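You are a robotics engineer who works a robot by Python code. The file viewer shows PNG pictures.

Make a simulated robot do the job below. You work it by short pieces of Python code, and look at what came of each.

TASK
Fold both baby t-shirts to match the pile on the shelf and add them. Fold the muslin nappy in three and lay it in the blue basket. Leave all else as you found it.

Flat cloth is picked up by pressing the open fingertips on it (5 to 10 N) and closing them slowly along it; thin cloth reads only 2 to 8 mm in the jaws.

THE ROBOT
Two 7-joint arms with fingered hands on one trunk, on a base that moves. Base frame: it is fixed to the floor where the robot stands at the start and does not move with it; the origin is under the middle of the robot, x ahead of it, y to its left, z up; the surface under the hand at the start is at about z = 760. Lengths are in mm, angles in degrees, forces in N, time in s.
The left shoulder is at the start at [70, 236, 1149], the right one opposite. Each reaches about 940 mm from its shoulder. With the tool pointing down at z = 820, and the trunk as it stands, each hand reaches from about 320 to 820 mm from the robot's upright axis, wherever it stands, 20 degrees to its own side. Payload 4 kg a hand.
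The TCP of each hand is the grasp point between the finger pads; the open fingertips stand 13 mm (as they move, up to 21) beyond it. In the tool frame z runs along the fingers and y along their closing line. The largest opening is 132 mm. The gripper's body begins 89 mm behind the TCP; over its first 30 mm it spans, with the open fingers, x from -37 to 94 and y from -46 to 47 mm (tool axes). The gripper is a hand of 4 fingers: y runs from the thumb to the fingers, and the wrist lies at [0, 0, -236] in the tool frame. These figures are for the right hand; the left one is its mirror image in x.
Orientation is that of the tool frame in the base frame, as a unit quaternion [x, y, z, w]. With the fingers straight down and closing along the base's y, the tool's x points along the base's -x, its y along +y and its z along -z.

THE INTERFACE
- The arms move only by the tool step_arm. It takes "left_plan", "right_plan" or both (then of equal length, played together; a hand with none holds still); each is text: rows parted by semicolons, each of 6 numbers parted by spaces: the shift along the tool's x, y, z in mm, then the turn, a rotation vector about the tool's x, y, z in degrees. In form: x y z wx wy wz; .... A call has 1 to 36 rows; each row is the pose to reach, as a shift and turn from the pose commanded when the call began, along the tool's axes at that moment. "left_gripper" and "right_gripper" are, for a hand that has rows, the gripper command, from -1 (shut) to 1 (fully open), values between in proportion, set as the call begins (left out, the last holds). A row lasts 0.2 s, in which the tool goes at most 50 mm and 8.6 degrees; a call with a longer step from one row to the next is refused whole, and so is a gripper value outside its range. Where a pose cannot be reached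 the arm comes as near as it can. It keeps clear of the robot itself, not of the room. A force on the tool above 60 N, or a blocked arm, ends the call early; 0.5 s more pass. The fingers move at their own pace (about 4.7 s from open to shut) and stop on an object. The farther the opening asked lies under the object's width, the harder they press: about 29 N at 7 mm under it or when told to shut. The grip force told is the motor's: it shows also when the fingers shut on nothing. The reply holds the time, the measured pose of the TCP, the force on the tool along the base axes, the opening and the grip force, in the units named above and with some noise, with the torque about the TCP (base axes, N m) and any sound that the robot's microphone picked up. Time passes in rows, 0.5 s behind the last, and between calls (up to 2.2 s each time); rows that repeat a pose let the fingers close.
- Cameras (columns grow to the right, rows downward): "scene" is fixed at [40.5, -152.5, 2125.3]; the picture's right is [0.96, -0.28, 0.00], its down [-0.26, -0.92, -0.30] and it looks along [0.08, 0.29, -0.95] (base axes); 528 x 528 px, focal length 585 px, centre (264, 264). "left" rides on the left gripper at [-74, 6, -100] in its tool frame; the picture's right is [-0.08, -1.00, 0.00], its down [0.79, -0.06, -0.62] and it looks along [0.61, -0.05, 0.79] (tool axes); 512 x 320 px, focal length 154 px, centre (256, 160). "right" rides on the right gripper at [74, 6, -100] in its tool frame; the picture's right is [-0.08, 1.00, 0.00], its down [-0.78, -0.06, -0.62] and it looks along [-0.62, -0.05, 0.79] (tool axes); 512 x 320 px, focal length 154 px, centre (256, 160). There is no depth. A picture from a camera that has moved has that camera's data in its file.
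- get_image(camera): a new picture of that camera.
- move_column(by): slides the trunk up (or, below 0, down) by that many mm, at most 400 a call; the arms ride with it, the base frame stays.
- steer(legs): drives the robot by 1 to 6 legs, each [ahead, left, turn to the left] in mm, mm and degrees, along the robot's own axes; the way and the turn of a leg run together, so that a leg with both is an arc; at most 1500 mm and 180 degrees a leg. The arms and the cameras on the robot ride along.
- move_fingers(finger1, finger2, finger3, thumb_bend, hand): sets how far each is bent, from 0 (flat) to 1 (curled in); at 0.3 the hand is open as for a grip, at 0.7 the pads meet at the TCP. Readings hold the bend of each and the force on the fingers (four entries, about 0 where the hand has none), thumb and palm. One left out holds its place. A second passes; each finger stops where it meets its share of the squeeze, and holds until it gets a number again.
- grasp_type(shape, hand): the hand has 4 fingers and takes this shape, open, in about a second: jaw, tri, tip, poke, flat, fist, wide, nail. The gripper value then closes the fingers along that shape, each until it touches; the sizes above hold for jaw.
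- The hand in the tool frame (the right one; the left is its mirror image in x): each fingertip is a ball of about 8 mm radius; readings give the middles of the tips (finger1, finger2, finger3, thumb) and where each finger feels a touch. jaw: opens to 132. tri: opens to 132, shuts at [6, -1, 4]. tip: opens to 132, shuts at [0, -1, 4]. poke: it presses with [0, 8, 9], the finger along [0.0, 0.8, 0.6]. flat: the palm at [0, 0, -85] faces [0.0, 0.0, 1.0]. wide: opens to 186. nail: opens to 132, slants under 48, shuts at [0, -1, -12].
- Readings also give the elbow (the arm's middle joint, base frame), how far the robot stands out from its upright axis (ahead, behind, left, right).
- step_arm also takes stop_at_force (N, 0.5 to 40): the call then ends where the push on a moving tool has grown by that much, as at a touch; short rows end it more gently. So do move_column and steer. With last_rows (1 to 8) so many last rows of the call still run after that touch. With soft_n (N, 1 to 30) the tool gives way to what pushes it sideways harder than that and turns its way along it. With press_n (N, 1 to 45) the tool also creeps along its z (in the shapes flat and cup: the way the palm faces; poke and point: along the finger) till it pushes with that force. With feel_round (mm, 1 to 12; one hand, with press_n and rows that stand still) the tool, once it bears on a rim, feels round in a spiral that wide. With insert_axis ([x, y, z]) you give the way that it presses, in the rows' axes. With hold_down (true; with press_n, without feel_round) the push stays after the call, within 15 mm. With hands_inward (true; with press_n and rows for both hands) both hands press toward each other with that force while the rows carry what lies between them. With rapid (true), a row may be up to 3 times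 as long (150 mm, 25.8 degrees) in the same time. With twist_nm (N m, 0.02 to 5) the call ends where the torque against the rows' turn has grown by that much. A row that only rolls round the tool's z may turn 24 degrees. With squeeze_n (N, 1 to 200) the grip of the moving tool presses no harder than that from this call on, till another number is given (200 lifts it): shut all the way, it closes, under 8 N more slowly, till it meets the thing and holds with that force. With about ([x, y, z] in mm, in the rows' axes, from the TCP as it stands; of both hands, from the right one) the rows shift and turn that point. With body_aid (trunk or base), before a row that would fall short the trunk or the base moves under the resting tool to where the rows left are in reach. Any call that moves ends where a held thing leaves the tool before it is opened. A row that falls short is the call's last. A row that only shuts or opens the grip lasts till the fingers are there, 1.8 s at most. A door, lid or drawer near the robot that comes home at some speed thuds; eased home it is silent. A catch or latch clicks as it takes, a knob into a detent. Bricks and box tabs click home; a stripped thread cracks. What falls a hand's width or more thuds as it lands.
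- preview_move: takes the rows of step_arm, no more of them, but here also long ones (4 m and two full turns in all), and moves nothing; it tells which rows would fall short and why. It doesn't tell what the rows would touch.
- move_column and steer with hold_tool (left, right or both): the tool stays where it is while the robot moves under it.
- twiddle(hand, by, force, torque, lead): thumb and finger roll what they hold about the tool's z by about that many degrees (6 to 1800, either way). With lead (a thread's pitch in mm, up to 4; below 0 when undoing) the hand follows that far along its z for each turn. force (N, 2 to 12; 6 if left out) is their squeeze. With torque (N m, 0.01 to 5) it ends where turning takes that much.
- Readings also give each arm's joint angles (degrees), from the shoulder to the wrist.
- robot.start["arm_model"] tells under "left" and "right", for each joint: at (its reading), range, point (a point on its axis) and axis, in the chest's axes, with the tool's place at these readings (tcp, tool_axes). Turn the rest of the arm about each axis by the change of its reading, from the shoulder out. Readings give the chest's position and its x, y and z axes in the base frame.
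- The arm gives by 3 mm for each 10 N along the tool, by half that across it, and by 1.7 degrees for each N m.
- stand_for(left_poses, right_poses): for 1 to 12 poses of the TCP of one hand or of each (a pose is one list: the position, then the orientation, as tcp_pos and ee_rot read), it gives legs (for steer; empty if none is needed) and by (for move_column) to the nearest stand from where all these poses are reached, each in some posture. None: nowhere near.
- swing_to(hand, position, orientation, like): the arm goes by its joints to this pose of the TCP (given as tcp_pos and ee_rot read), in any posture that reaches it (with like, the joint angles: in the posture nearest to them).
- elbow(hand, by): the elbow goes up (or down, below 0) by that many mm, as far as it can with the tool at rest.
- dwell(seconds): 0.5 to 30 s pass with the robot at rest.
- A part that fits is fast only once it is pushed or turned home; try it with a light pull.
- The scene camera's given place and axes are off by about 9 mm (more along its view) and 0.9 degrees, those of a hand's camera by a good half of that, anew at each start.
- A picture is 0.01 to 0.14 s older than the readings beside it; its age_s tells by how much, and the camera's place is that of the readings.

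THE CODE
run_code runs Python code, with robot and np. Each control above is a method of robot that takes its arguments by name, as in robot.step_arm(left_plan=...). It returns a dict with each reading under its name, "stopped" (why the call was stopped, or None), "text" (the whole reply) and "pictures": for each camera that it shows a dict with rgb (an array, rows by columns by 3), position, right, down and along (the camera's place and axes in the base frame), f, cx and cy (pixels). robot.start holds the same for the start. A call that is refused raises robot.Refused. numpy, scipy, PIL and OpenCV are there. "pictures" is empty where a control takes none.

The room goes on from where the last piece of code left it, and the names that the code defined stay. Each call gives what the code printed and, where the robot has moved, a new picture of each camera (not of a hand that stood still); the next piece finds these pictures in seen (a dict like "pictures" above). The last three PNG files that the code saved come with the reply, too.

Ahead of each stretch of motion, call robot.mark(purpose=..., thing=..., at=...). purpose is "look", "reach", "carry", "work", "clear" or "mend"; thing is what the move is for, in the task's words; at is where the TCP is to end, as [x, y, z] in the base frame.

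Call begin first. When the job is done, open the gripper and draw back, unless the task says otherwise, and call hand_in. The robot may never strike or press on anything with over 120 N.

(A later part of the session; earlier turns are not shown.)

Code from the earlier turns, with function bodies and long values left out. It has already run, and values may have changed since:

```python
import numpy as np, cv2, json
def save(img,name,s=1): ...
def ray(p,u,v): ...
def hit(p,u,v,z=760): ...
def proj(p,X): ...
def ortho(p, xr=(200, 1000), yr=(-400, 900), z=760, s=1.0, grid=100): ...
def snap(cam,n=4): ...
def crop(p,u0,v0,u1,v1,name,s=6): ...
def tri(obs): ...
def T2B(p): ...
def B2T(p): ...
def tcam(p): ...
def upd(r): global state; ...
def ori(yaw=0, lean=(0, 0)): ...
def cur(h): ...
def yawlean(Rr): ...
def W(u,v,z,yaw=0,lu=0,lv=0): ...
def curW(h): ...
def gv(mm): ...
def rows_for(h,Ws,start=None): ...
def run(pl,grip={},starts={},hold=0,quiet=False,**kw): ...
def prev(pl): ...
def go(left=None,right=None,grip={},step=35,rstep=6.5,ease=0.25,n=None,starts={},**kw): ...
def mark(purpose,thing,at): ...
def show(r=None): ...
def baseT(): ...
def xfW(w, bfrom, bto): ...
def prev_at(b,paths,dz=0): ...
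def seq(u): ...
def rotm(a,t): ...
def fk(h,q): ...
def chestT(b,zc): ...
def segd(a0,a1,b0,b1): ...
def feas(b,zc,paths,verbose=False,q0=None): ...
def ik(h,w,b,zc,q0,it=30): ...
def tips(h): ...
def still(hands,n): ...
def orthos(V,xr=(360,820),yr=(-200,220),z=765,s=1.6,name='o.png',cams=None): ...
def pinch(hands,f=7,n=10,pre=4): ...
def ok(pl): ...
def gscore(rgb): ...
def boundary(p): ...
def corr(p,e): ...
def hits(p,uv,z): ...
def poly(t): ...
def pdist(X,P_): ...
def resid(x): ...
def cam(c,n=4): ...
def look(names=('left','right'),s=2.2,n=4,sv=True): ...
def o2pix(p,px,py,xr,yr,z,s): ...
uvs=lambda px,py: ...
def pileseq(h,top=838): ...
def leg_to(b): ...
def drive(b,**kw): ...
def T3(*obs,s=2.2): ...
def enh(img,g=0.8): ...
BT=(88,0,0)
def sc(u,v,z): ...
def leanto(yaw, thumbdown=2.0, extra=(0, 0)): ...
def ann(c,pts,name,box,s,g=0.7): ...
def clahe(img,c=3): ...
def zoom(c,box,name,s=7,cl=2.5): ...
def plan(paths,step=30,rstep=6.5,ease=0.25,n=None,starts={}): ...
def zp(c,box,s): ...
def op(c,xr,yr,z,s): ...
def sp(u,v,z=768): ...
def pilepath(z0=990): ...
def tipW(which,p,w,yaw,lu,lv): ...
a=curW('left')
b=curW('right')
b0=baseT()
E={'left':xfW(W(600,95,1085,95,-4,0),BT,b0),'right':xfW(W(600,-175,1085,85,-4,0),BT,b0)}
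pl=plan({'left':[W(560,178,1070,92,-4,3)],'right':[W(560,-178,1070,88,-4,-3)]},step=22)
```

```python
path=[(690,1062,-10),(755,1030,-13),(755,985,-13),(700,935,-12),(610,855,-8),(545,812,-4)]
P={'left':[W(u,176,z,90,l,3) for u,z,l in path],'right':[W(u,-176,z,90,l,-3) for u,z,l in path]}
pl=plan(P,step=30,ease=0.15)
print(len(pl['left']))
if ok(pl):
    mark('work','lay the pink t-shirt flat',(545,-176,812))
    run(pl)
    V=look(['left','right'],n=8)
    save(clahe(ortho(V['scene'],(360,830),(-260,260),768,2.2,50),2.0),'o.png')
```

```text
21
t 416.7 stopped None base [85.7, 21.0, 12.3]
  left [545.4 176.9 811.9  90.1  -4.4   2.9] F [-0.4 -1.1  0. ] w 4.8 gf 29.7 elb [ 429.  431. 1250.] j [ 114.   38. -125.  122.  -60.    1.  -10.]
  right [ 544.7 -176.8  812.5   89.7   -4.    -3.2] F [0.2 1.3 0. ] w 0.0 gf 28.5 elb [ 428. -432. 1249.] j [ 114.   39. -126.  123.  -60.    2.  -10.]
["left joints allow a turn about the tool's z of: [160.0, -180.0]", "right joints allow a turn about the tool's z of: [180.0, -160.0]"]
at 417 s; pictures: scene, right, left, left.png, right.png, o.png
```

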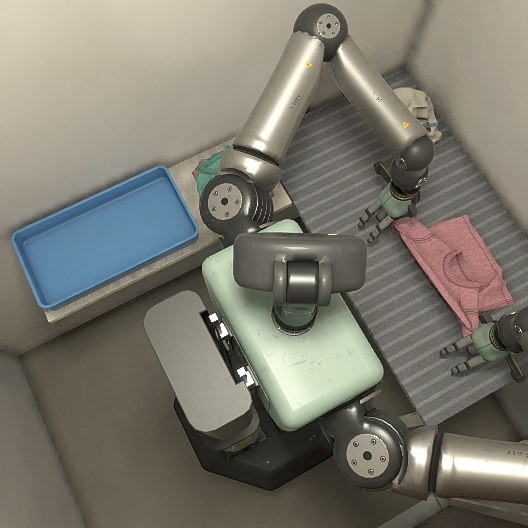

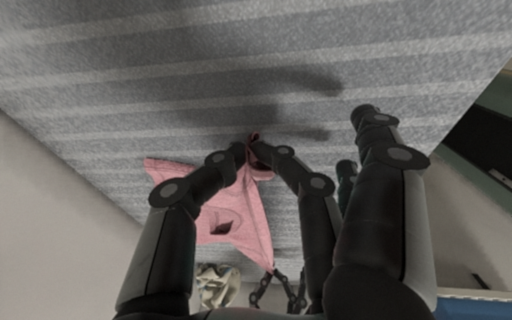

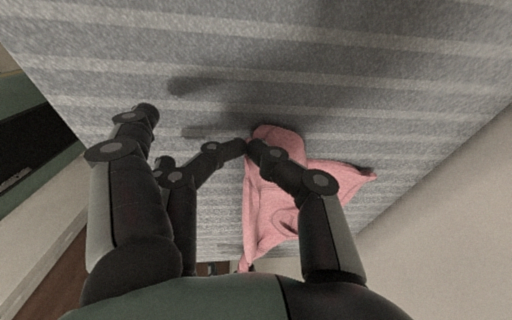

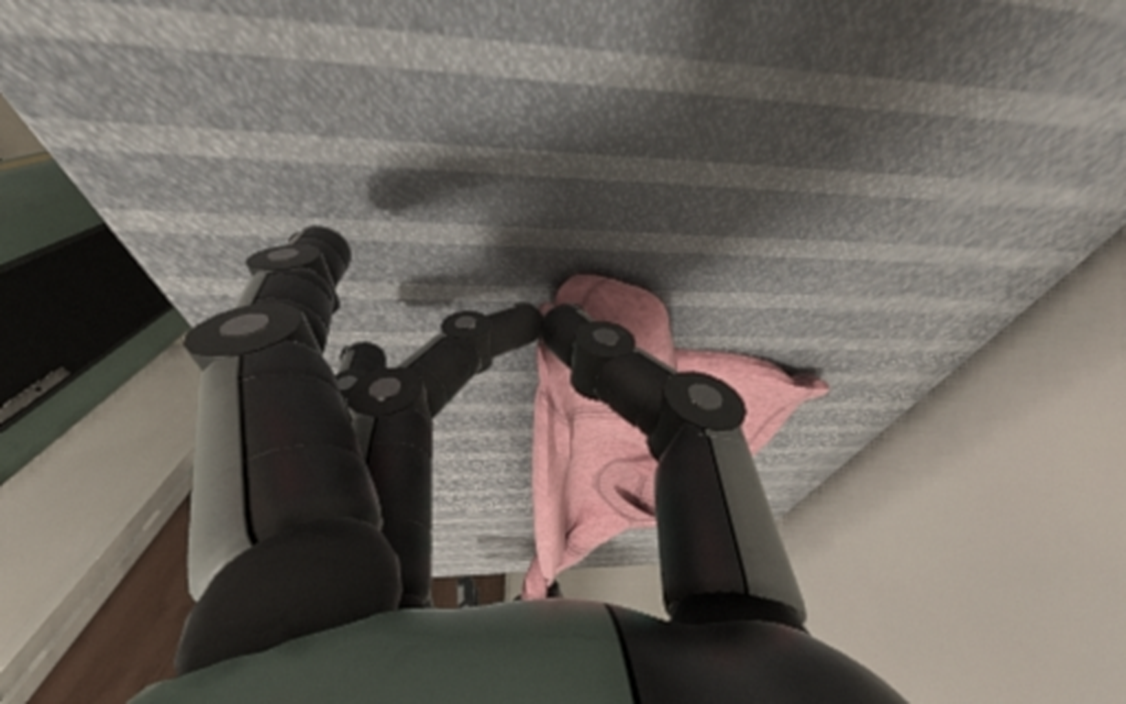

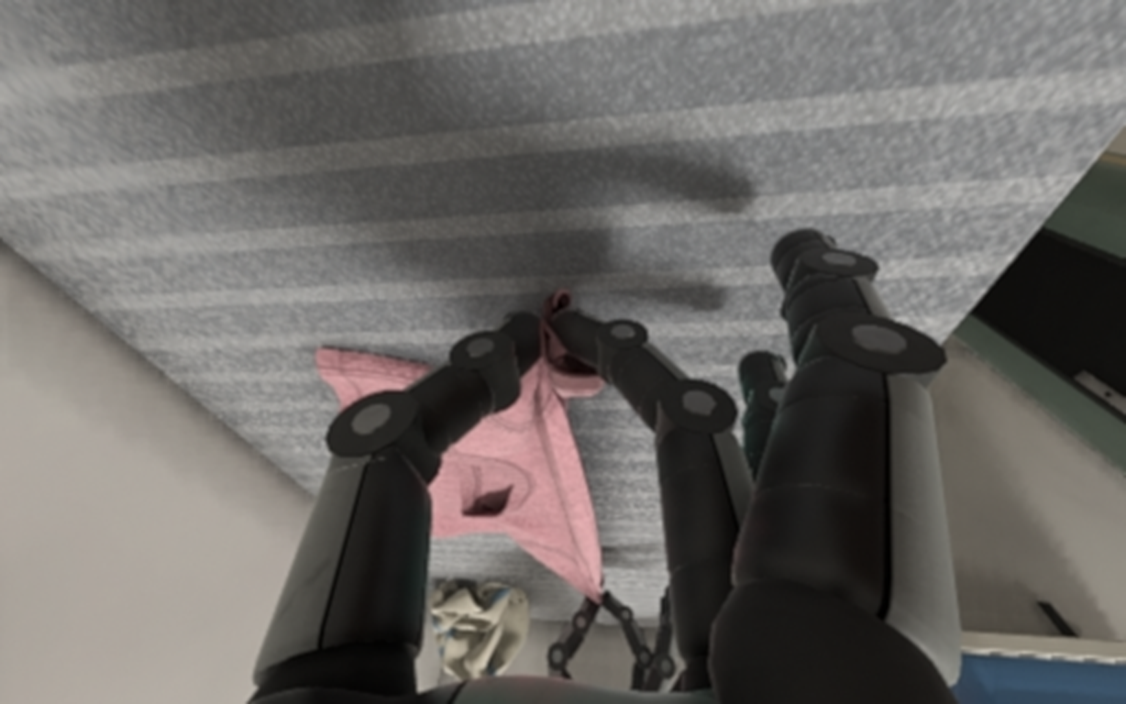

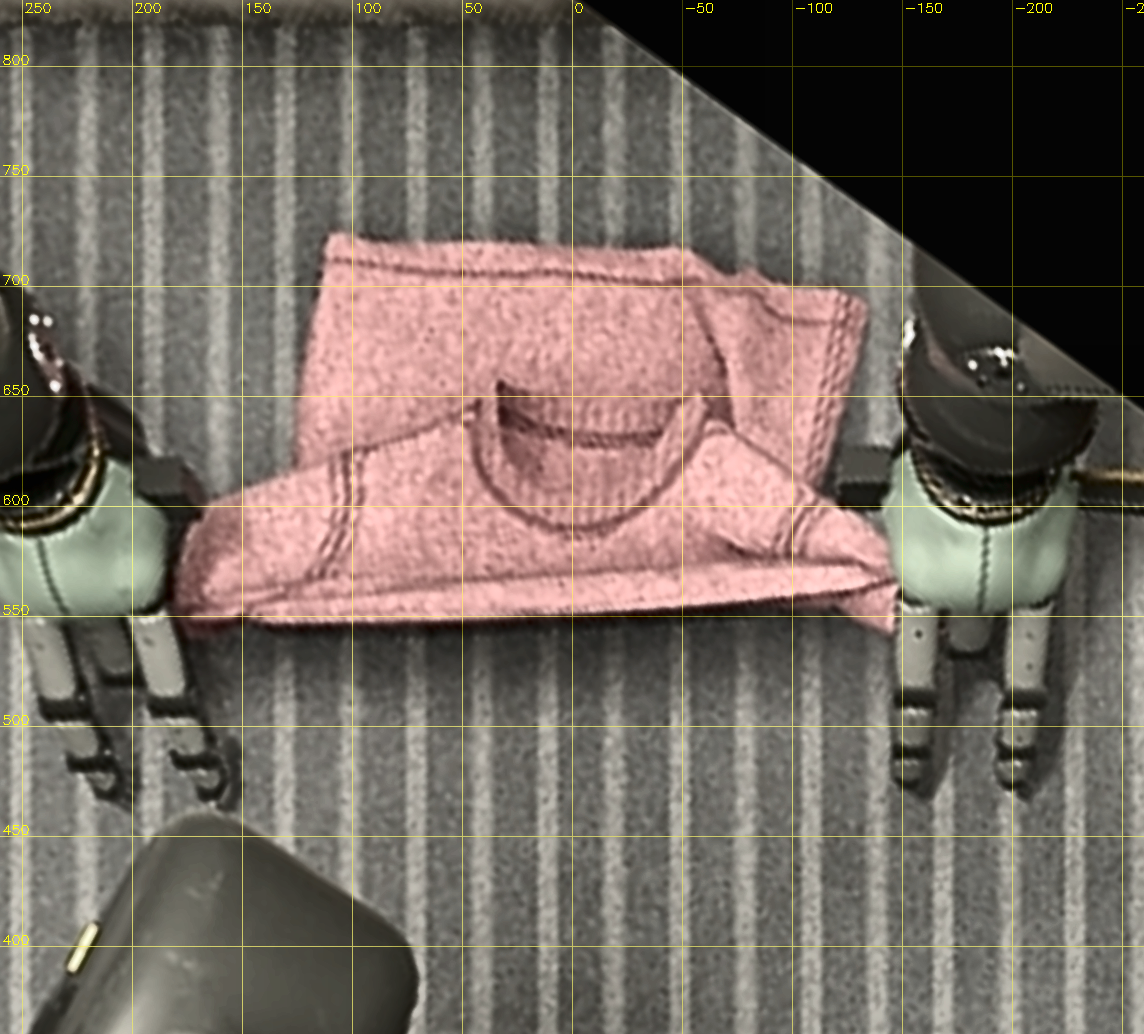

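```python
pl=plan({'left':[W(522,172,786,90,-2,3)],'right':[W(522,-172,786,90,-2,-3)]},n=4)
run(pl,quiet=True)
pl=plan({'left':[W(522,174,810,90,-2,3),W(540,165,850,90,0,3)],'right':[W(522,-174,810,90,-2,-3),W(540,-165,850,90,0,-3)]},step=16)
pl={h:np.vstack([[curW(h)]*2,p]) for h,p in pl.items()}
mark('reach','pink t-shirt shoulders',(540,-165,850))
run(pl,grip={'left':32,'right':32})
V=look(['left','right'],n=8)
save(clahe(ortho(V['scene'],(400,780),(-260,260),768,2.4,50),2.0),'o.png')
```

```text
t 421.5 stopped None base [85.7, 21.0, 12.3]
  left [539.5 164.6 850.   89.8   0.1   3. ] F [-0.4 -0.2 -0.1] w 33.1 gf 0.0 elb [ 427.  422. 1271.] j [ 117.   36. -122.  121.  -63.   12.   -9.]
  right [ 540.2 -165.1  850.5   90.1   -0.1   -2.8] F [-0.1 -0.3  0.2] w 32.5 gf 0.1 elb [ 428. -427. 1259.] j [ 115.   38. -119.  121.  -66.   10.  -10.]
["left joints allow a turn about the tool's z of: [170.0, -180.0]", "right joints allow a turn about the tool's z of: [180.0, -160.0]"]
at 422 s; pictures: scene, right, left, left.png, right.png, o.png
```

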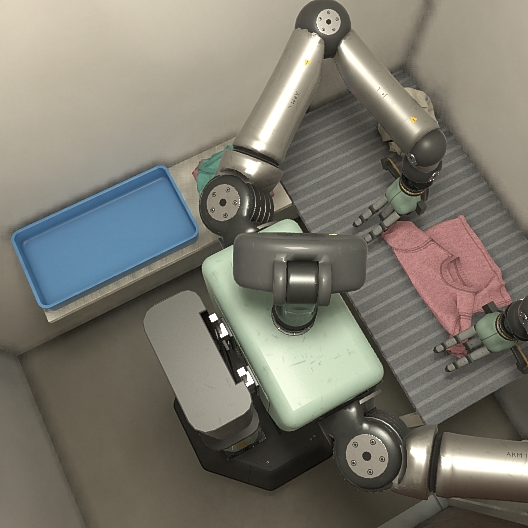

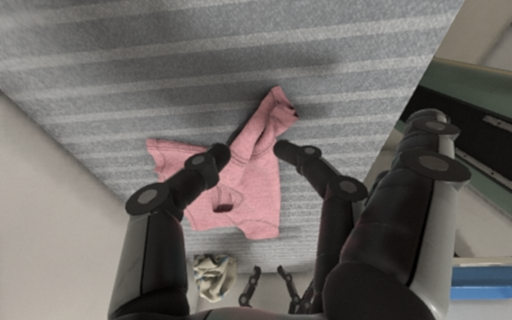

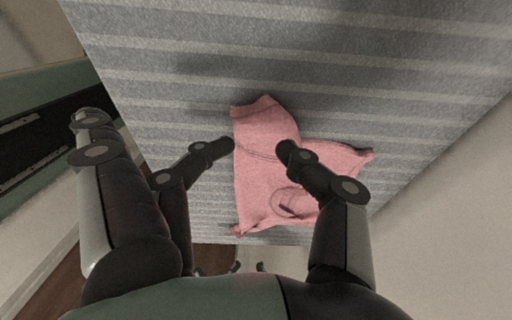

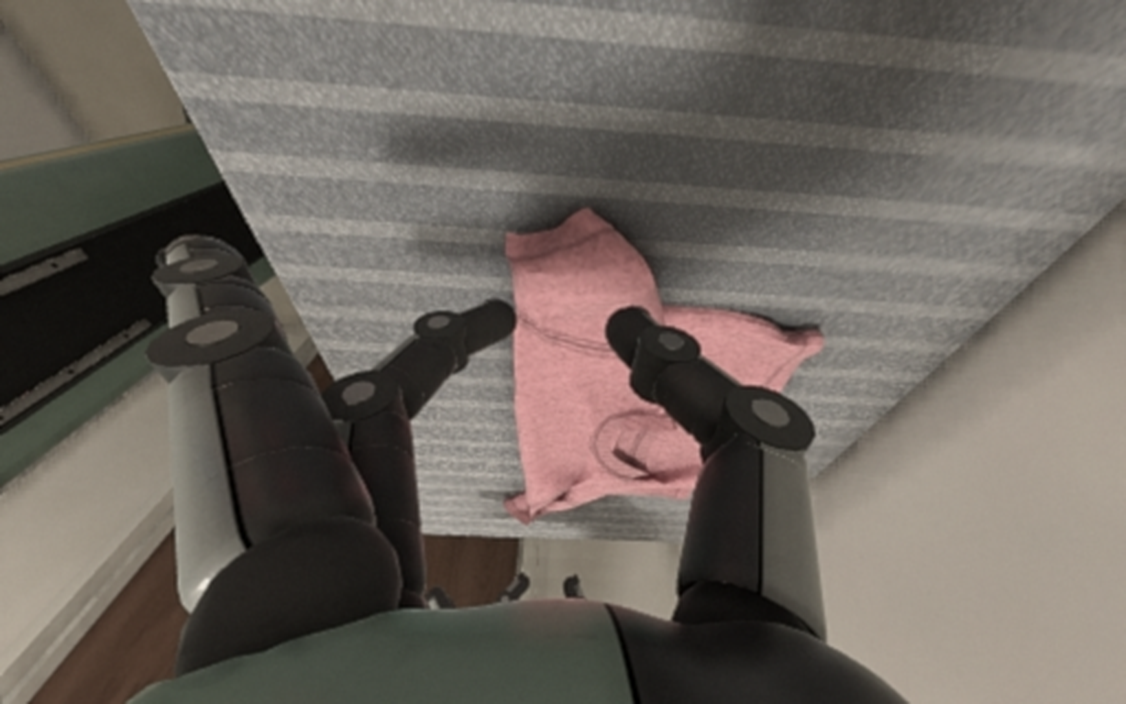

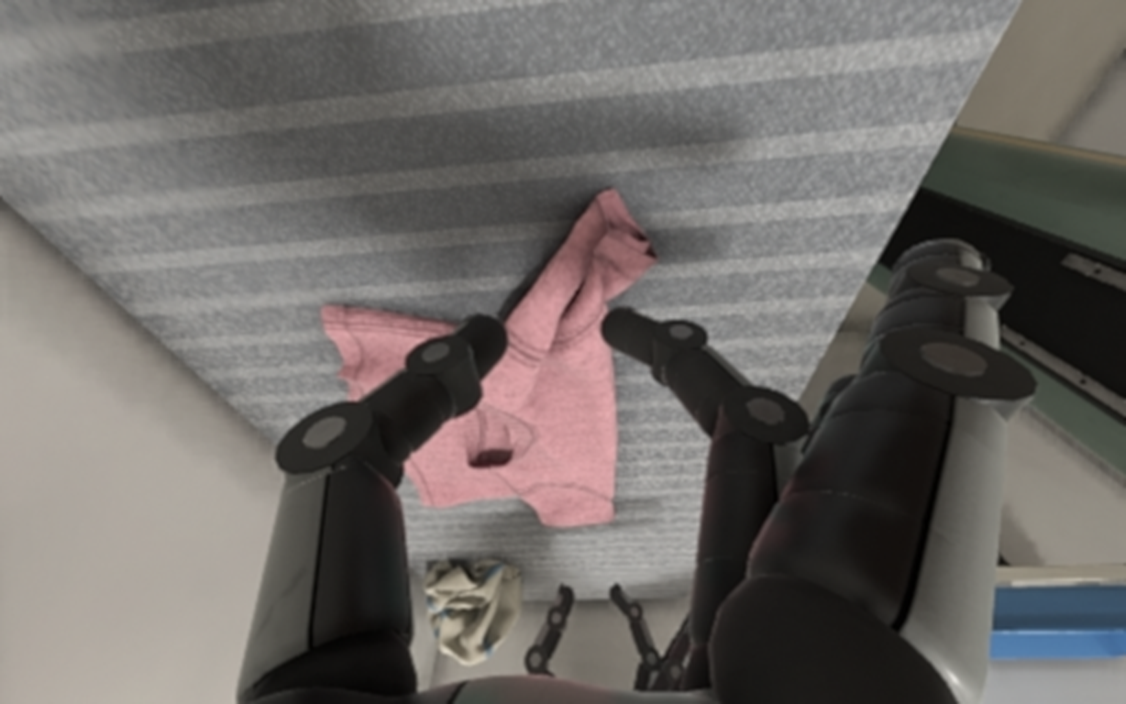

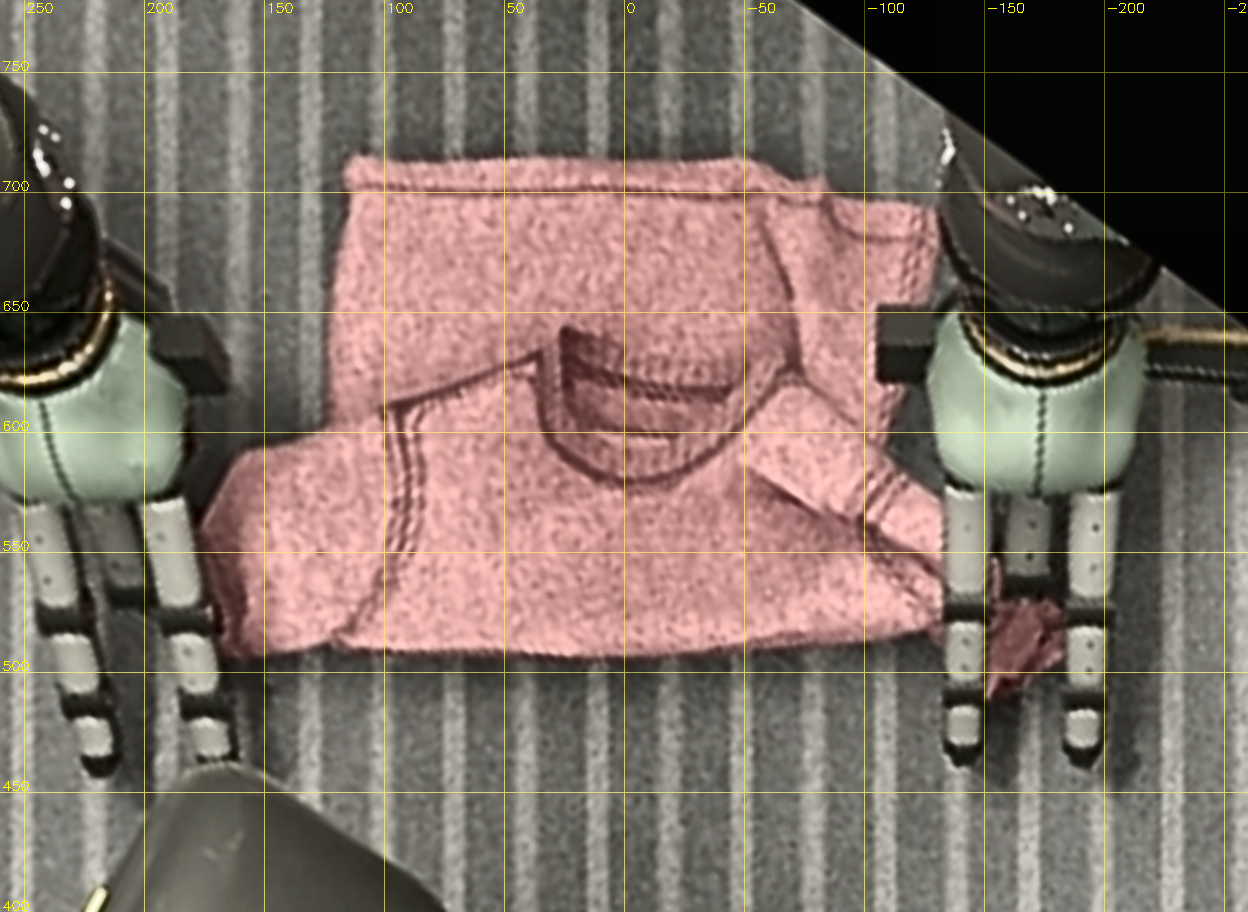

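```python
V=look(sv=False,n=10)
save(np.hstack([clahe(ortho(V['left'],(460,680),(40,220),768,4,50),2.0),clahe(ortho(V['right'],(460,680),(-210,-30),768,4,50),2.0)]),'o.png')
zoom('right',(205,75,310,185),'r.png',9,2.5)
```

```text
at 422 s; pictures: o.png, r.png
```

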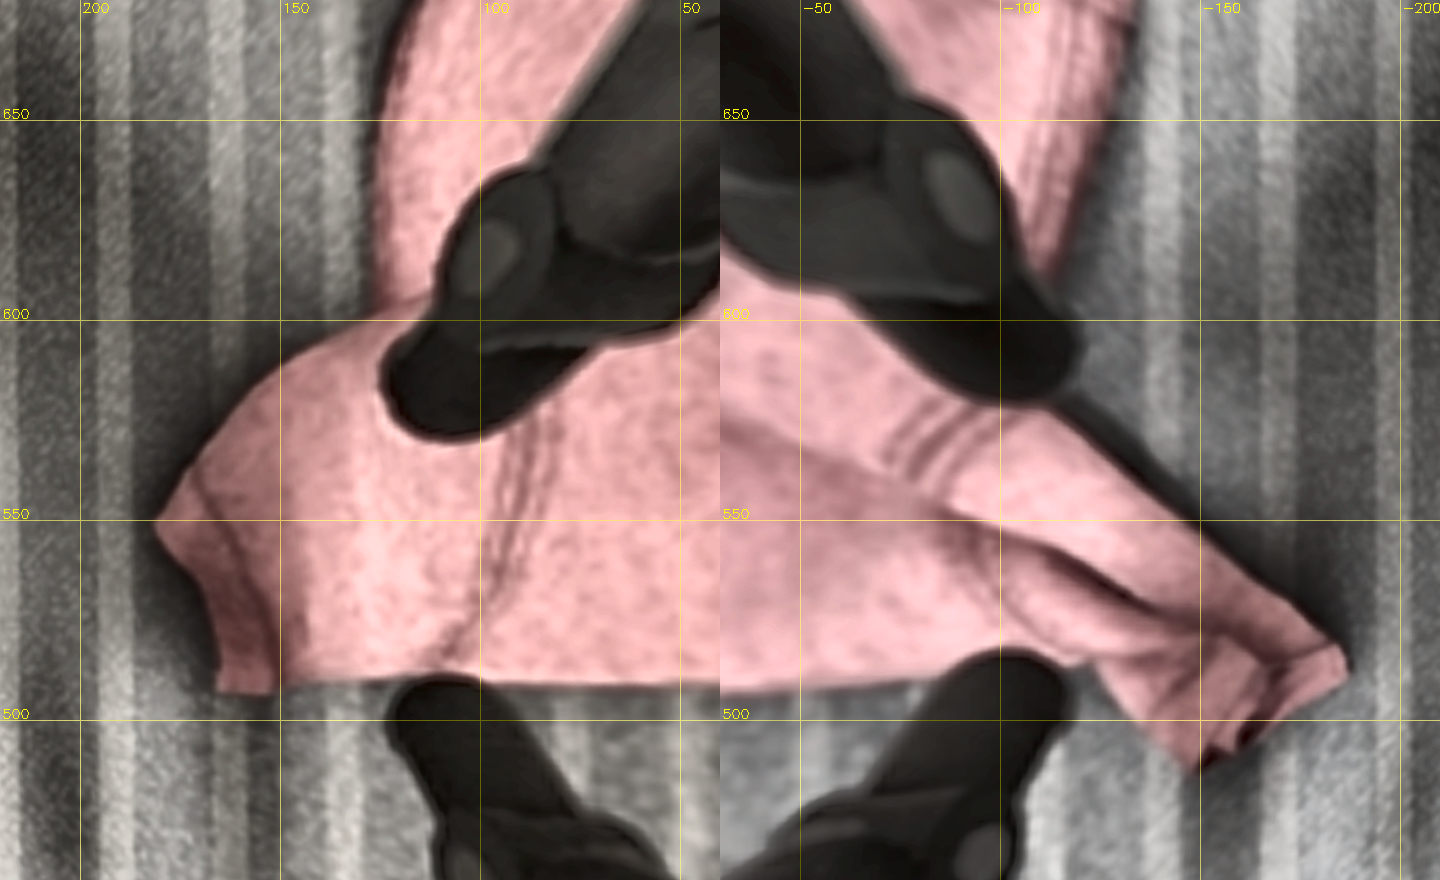

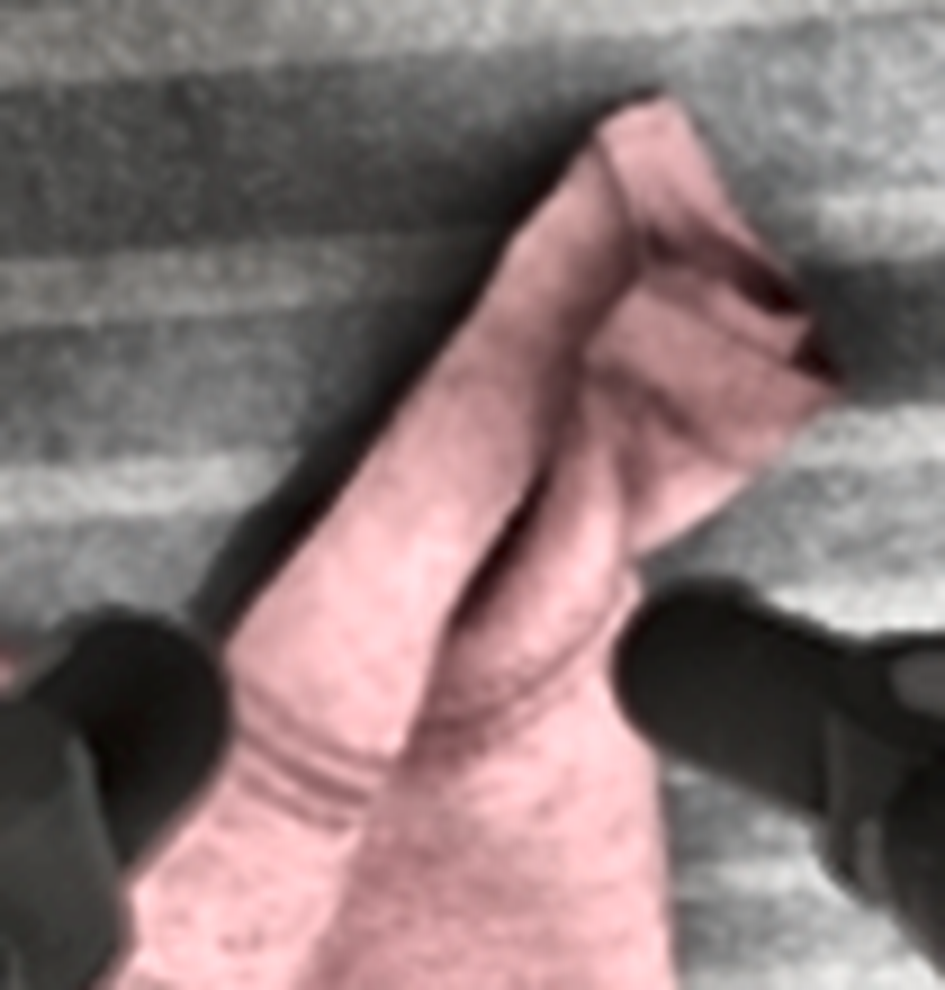

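```python
V=look(['scene','left','right'],s=2.2,n=1)
print(curW('left'),curW('right'),baseT())
import inspect
```

```text
[539.5 164.6 850.   89.8   0.1   3. ] [ 540.2 -165.1  850.5   90.1   -0.1   -2.8] [88.2  2.4  0.1]
at 422 s; pictures: scene.png, left.png, right.png
```

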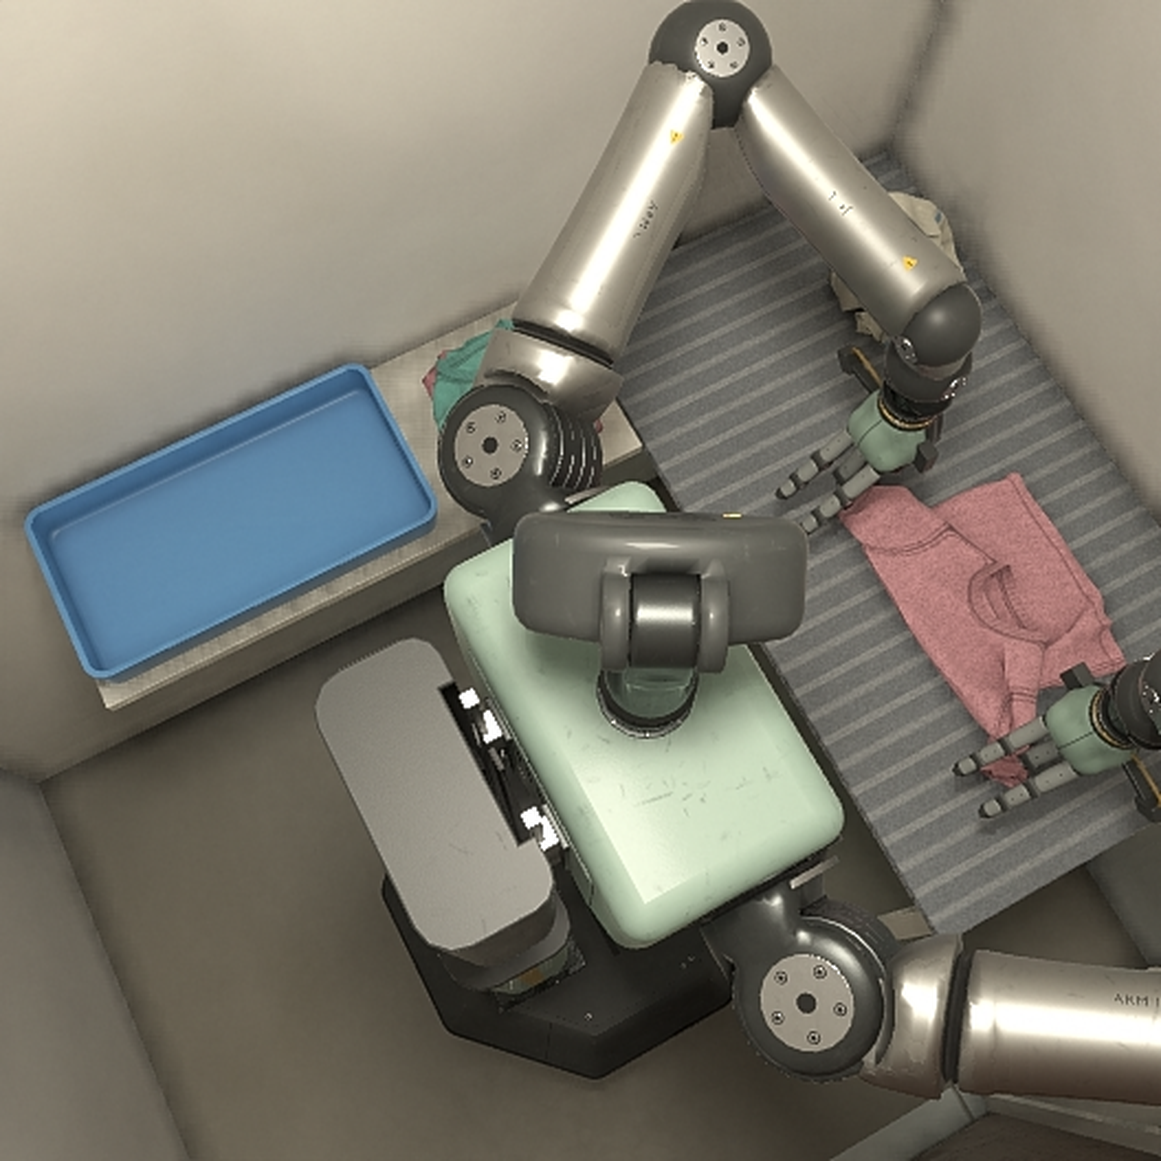

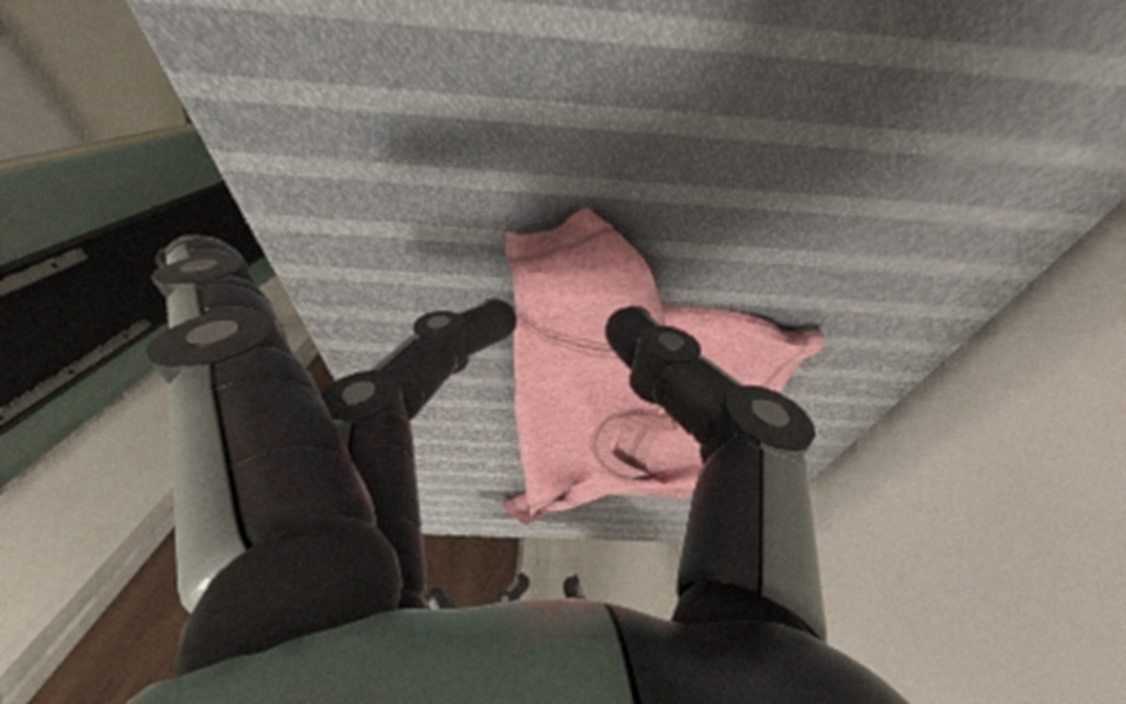

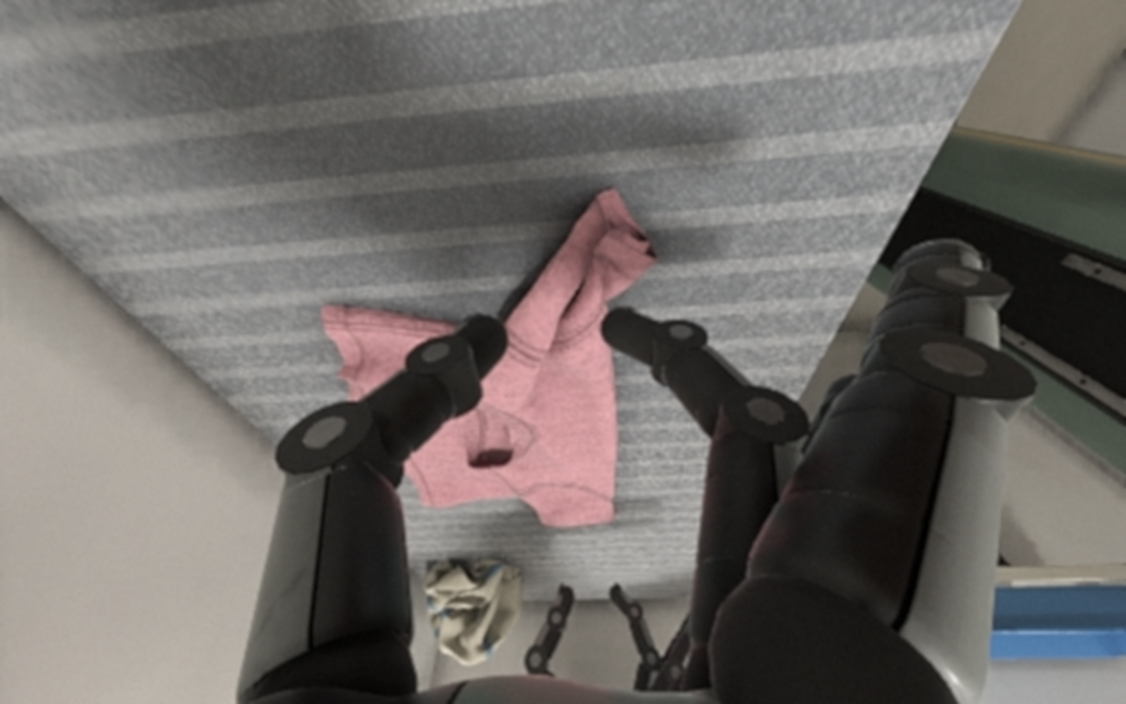

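```python
V=look(['scene'],s=2.2,n=6,sv=False)
orthos(V,(420,760),(-220,220),770,2.2,'o1.png',['scene'])
orthos(V,(440,740),(-220,20),770,3,'o2.png',['right'])
orthos(V,(440,740),(-20,220),770,3,'o3.png',['left'])
```

```text
at 422 s; pictures: o1.png, o2.png, o3.png
```

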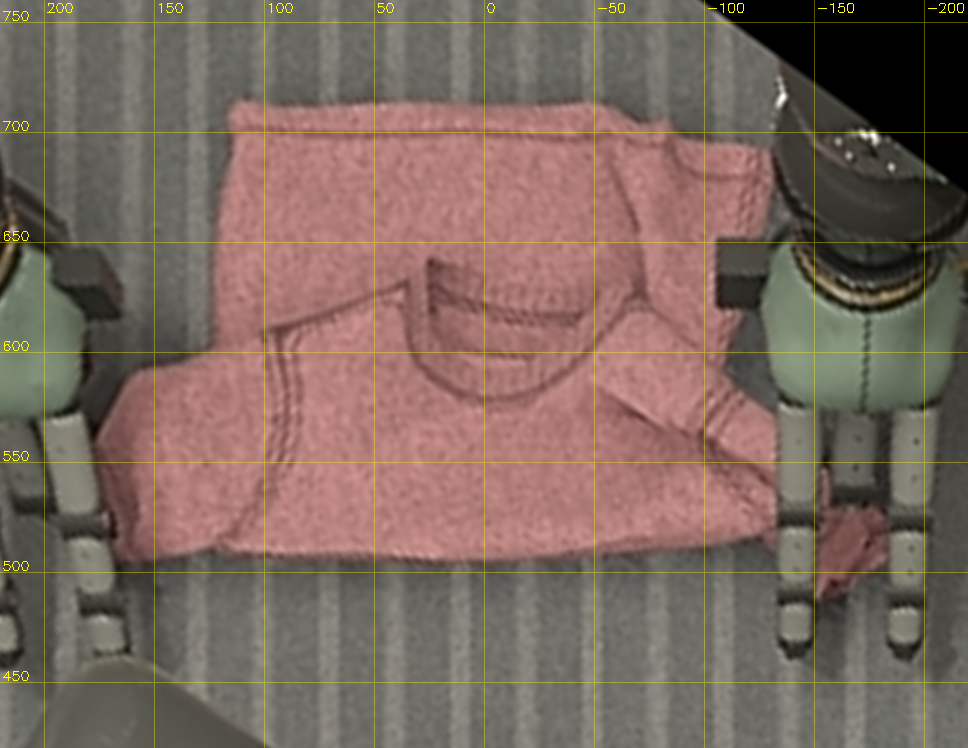

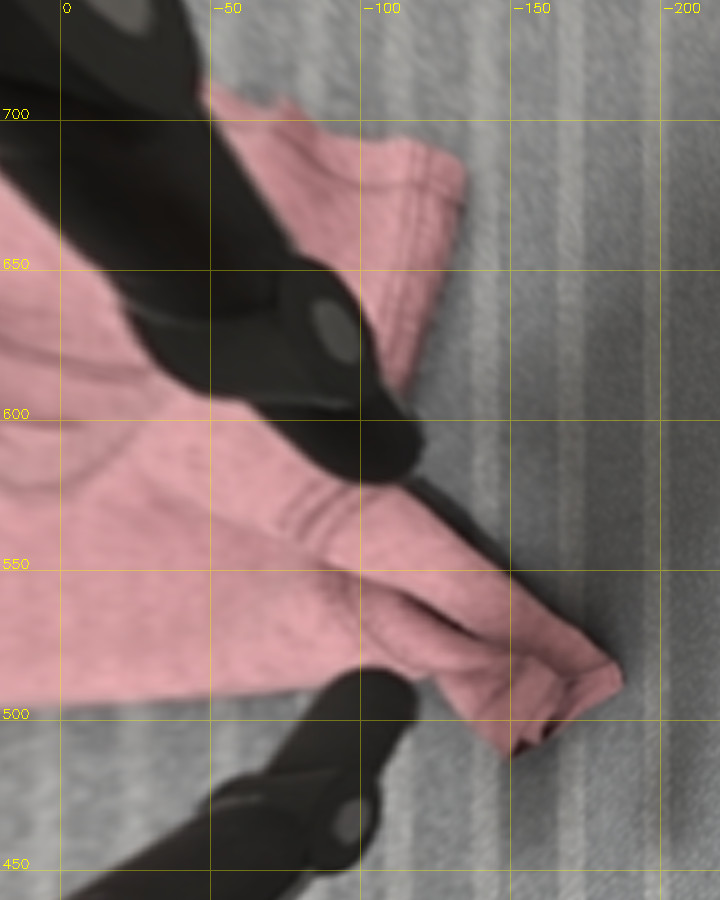

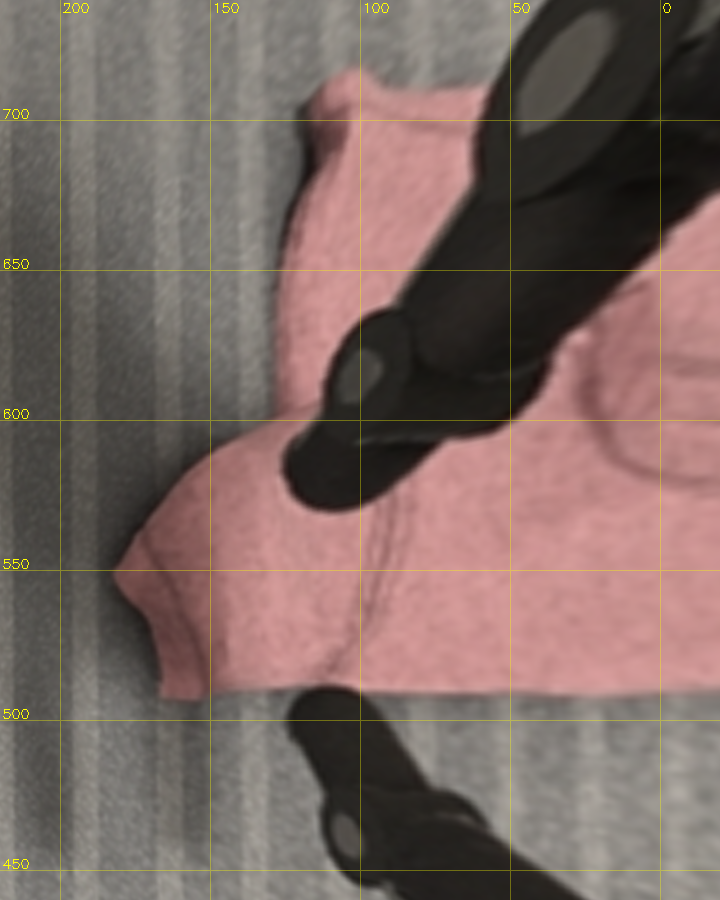

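```python
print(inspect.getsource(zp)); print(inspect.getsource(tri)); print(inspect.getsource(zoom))
save(clahe(zp(V['right'],(140,130,300,250),7)) if False else zp(V['right'],(140,130,300,250),7),'a.png')
save(zp(V['left'],(220,90,380,245),7),'b.png')
save(zp(V['scene'],(375,205,528,365),7),'c.png')
```

```text
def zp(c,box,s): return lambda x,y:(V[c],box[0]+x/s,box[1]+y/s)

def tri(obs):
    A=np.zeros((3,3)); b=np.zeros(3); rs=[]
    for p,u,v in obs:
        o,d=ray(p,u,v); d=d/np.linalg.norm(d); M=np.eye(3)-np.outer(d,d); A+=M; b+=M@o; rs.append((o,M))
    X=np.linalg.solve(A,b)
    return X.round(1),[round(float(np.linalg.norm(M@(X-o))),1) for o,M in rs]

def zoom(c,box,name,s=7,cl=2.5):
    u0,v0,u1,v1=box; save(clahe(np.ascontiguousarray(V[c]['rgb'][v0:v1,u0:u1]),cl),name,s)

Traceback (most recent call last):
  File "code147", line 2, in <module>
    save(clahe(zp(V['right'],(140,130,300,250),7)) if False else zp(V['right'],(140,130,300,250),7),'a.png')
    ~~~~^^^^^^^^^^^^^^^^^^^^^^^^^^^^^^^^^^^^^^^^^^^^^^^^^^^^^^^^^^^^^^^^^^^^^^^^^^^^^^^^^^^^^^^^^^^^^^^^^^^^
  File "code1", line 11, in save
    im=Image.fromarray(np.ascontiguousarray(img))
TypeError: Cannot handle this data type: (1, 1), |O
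at 422 s; pictures: none, as the robot has not moved
```

```python
bR=(140,130,300,250); bL=(220,90,380,245); bS=(375,205,528,365)
zoom('right',bR,'a.png',7);zoom('left',bL,'b.png',7);zoom('scene',bS,'c.png',7)
```

```text
at 422 s; pictures: a.png, b.png, c.png
```

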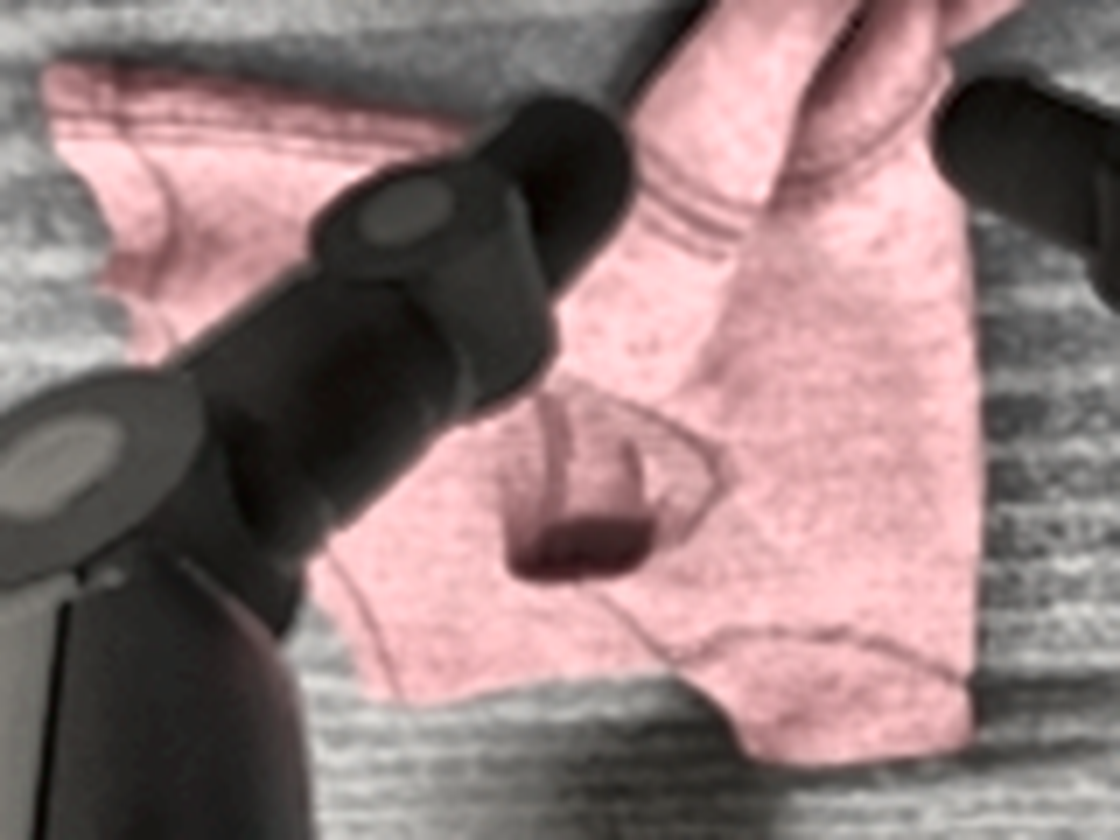

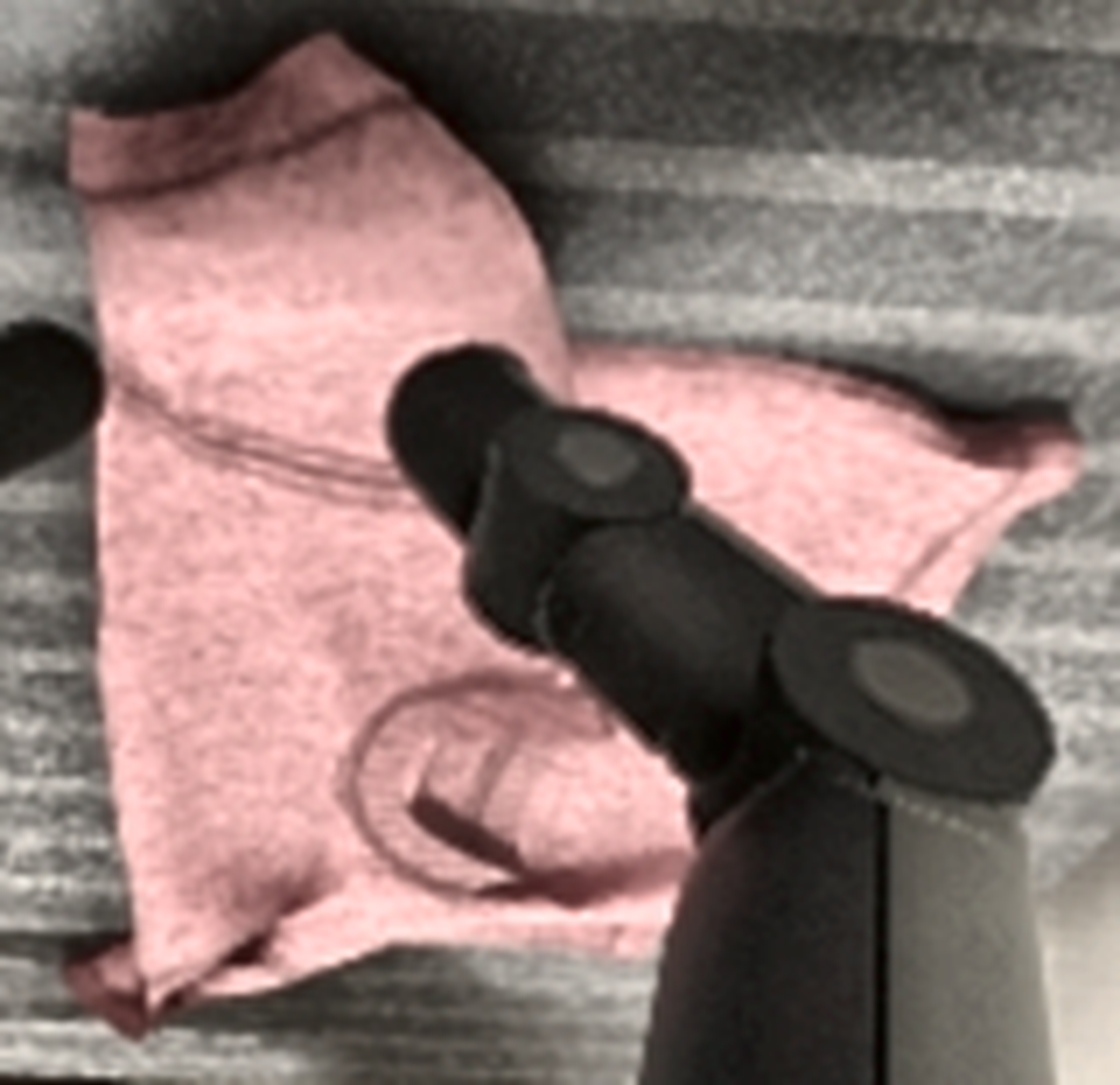

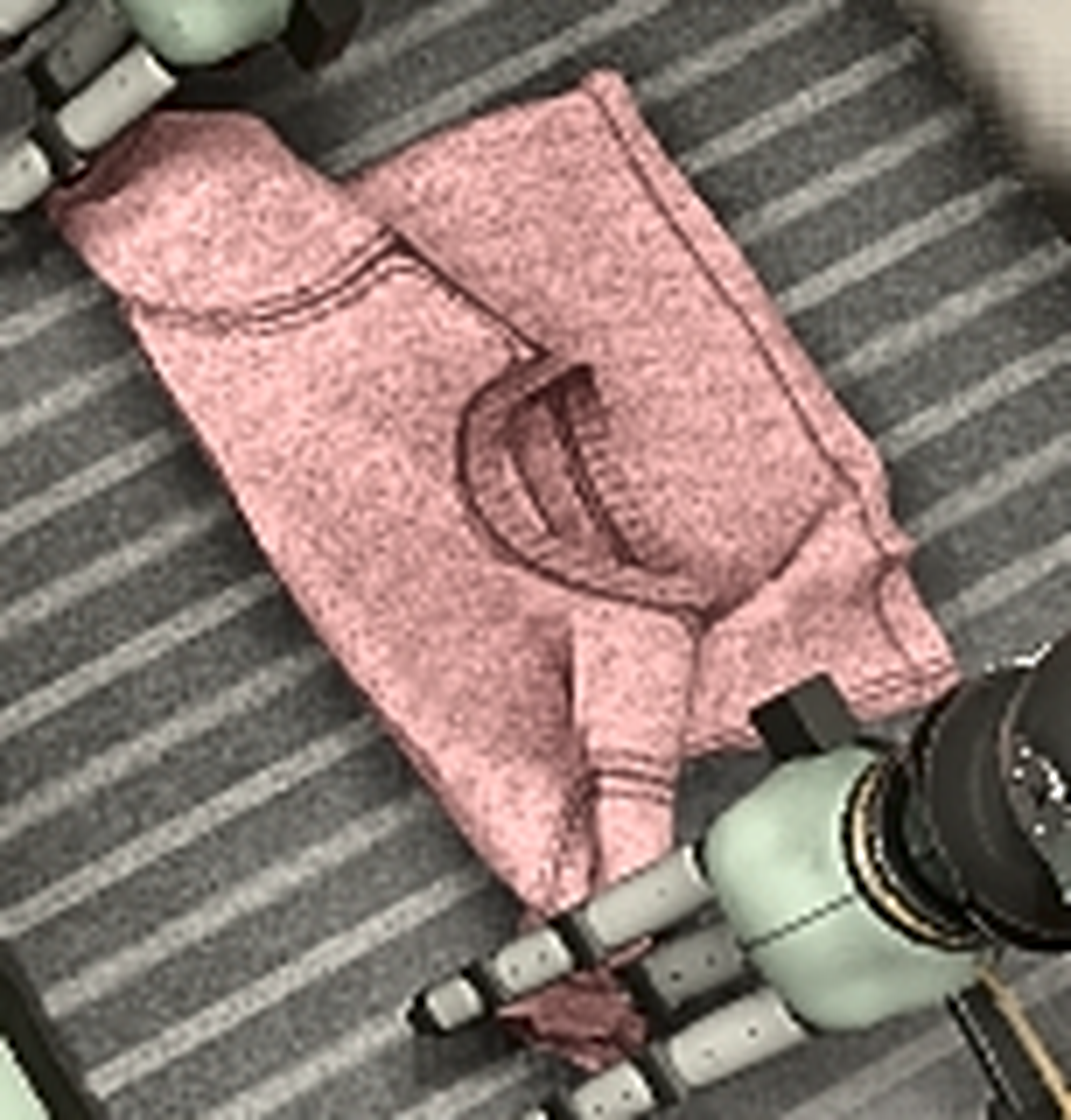

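```python
R_=zp('right',bR,7);L_=zp('left',bL,7);S_=zp('scene',bS,7)
print('L collar/shoulder',tri([R_(580,582),S_(545,352)]))
print('L collar tip',tri([R_(510,570),S_(580,365)]))
print('L shoulder seam',tri([R_(680,662),S_(392,232)]))
print('front collar bottom',tri([R_(722,470),L_(352,780),S_(490,545)]))
print('R shoulder seam top',tri([R_(640,170),S_(675,790)]))
print('R shoulder seam crease',tri([R_(740,240),S_(595,770)]))
print('R collar/shoulder',tri([R_(545,375),L_(570,905),S_(705,620)]))
print('hem R',tri([R_(45,70),S_(958,675)]))
print('hem L',tri([L_(1080,440),S_(610,70),R_(385,700)]))
print('L sleeve bend',tri([L_(505,190),S_(258,115),R_(745,760)]))
print('L cuff lower',tri([L_(72,112),S_(50,210),R_(972,745)]))
```

```text
L collar/shoulder (array([620.4,  33.2, 787.4]), [3.0, 3.0])
L collar tip (array([633.4,  23.5, 786.9]), [1.3, 1.3])
L shoulder seam (array([602.1,  96.4, 780.8]), [1.9, 1.9])
front collar bottom (array([573.7, -12. , 779.4]), [3.3, 3.7, 3.7])
R shoulder seam top (array([ 573. , -116.9,  791.2]), [1.0, 1.0])
R shoulder seam crease (array([555.5, -98.3, 790.2]), [0.8, 0.8])
R collar/shoulder (array([624.3, -59.6, 784.8]), [18.8, 22.9, 13.5])
hem R (array([ 695.5, -127.7,  760.1]), [0.6, 0.6])
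hem L (array([705.8, 115.3, 778.2]), [2.5, 3.5, 2.3])
L sleeve bend (array([583.8, 159.6, 783.1]), [6.3, 4.3, 4.2])
L cuff lower (array([506.1, 165.6, 777.6]), [4.2, 5.0, 3.6])
at 422 s; pictures: none, as the robot has not moved
```

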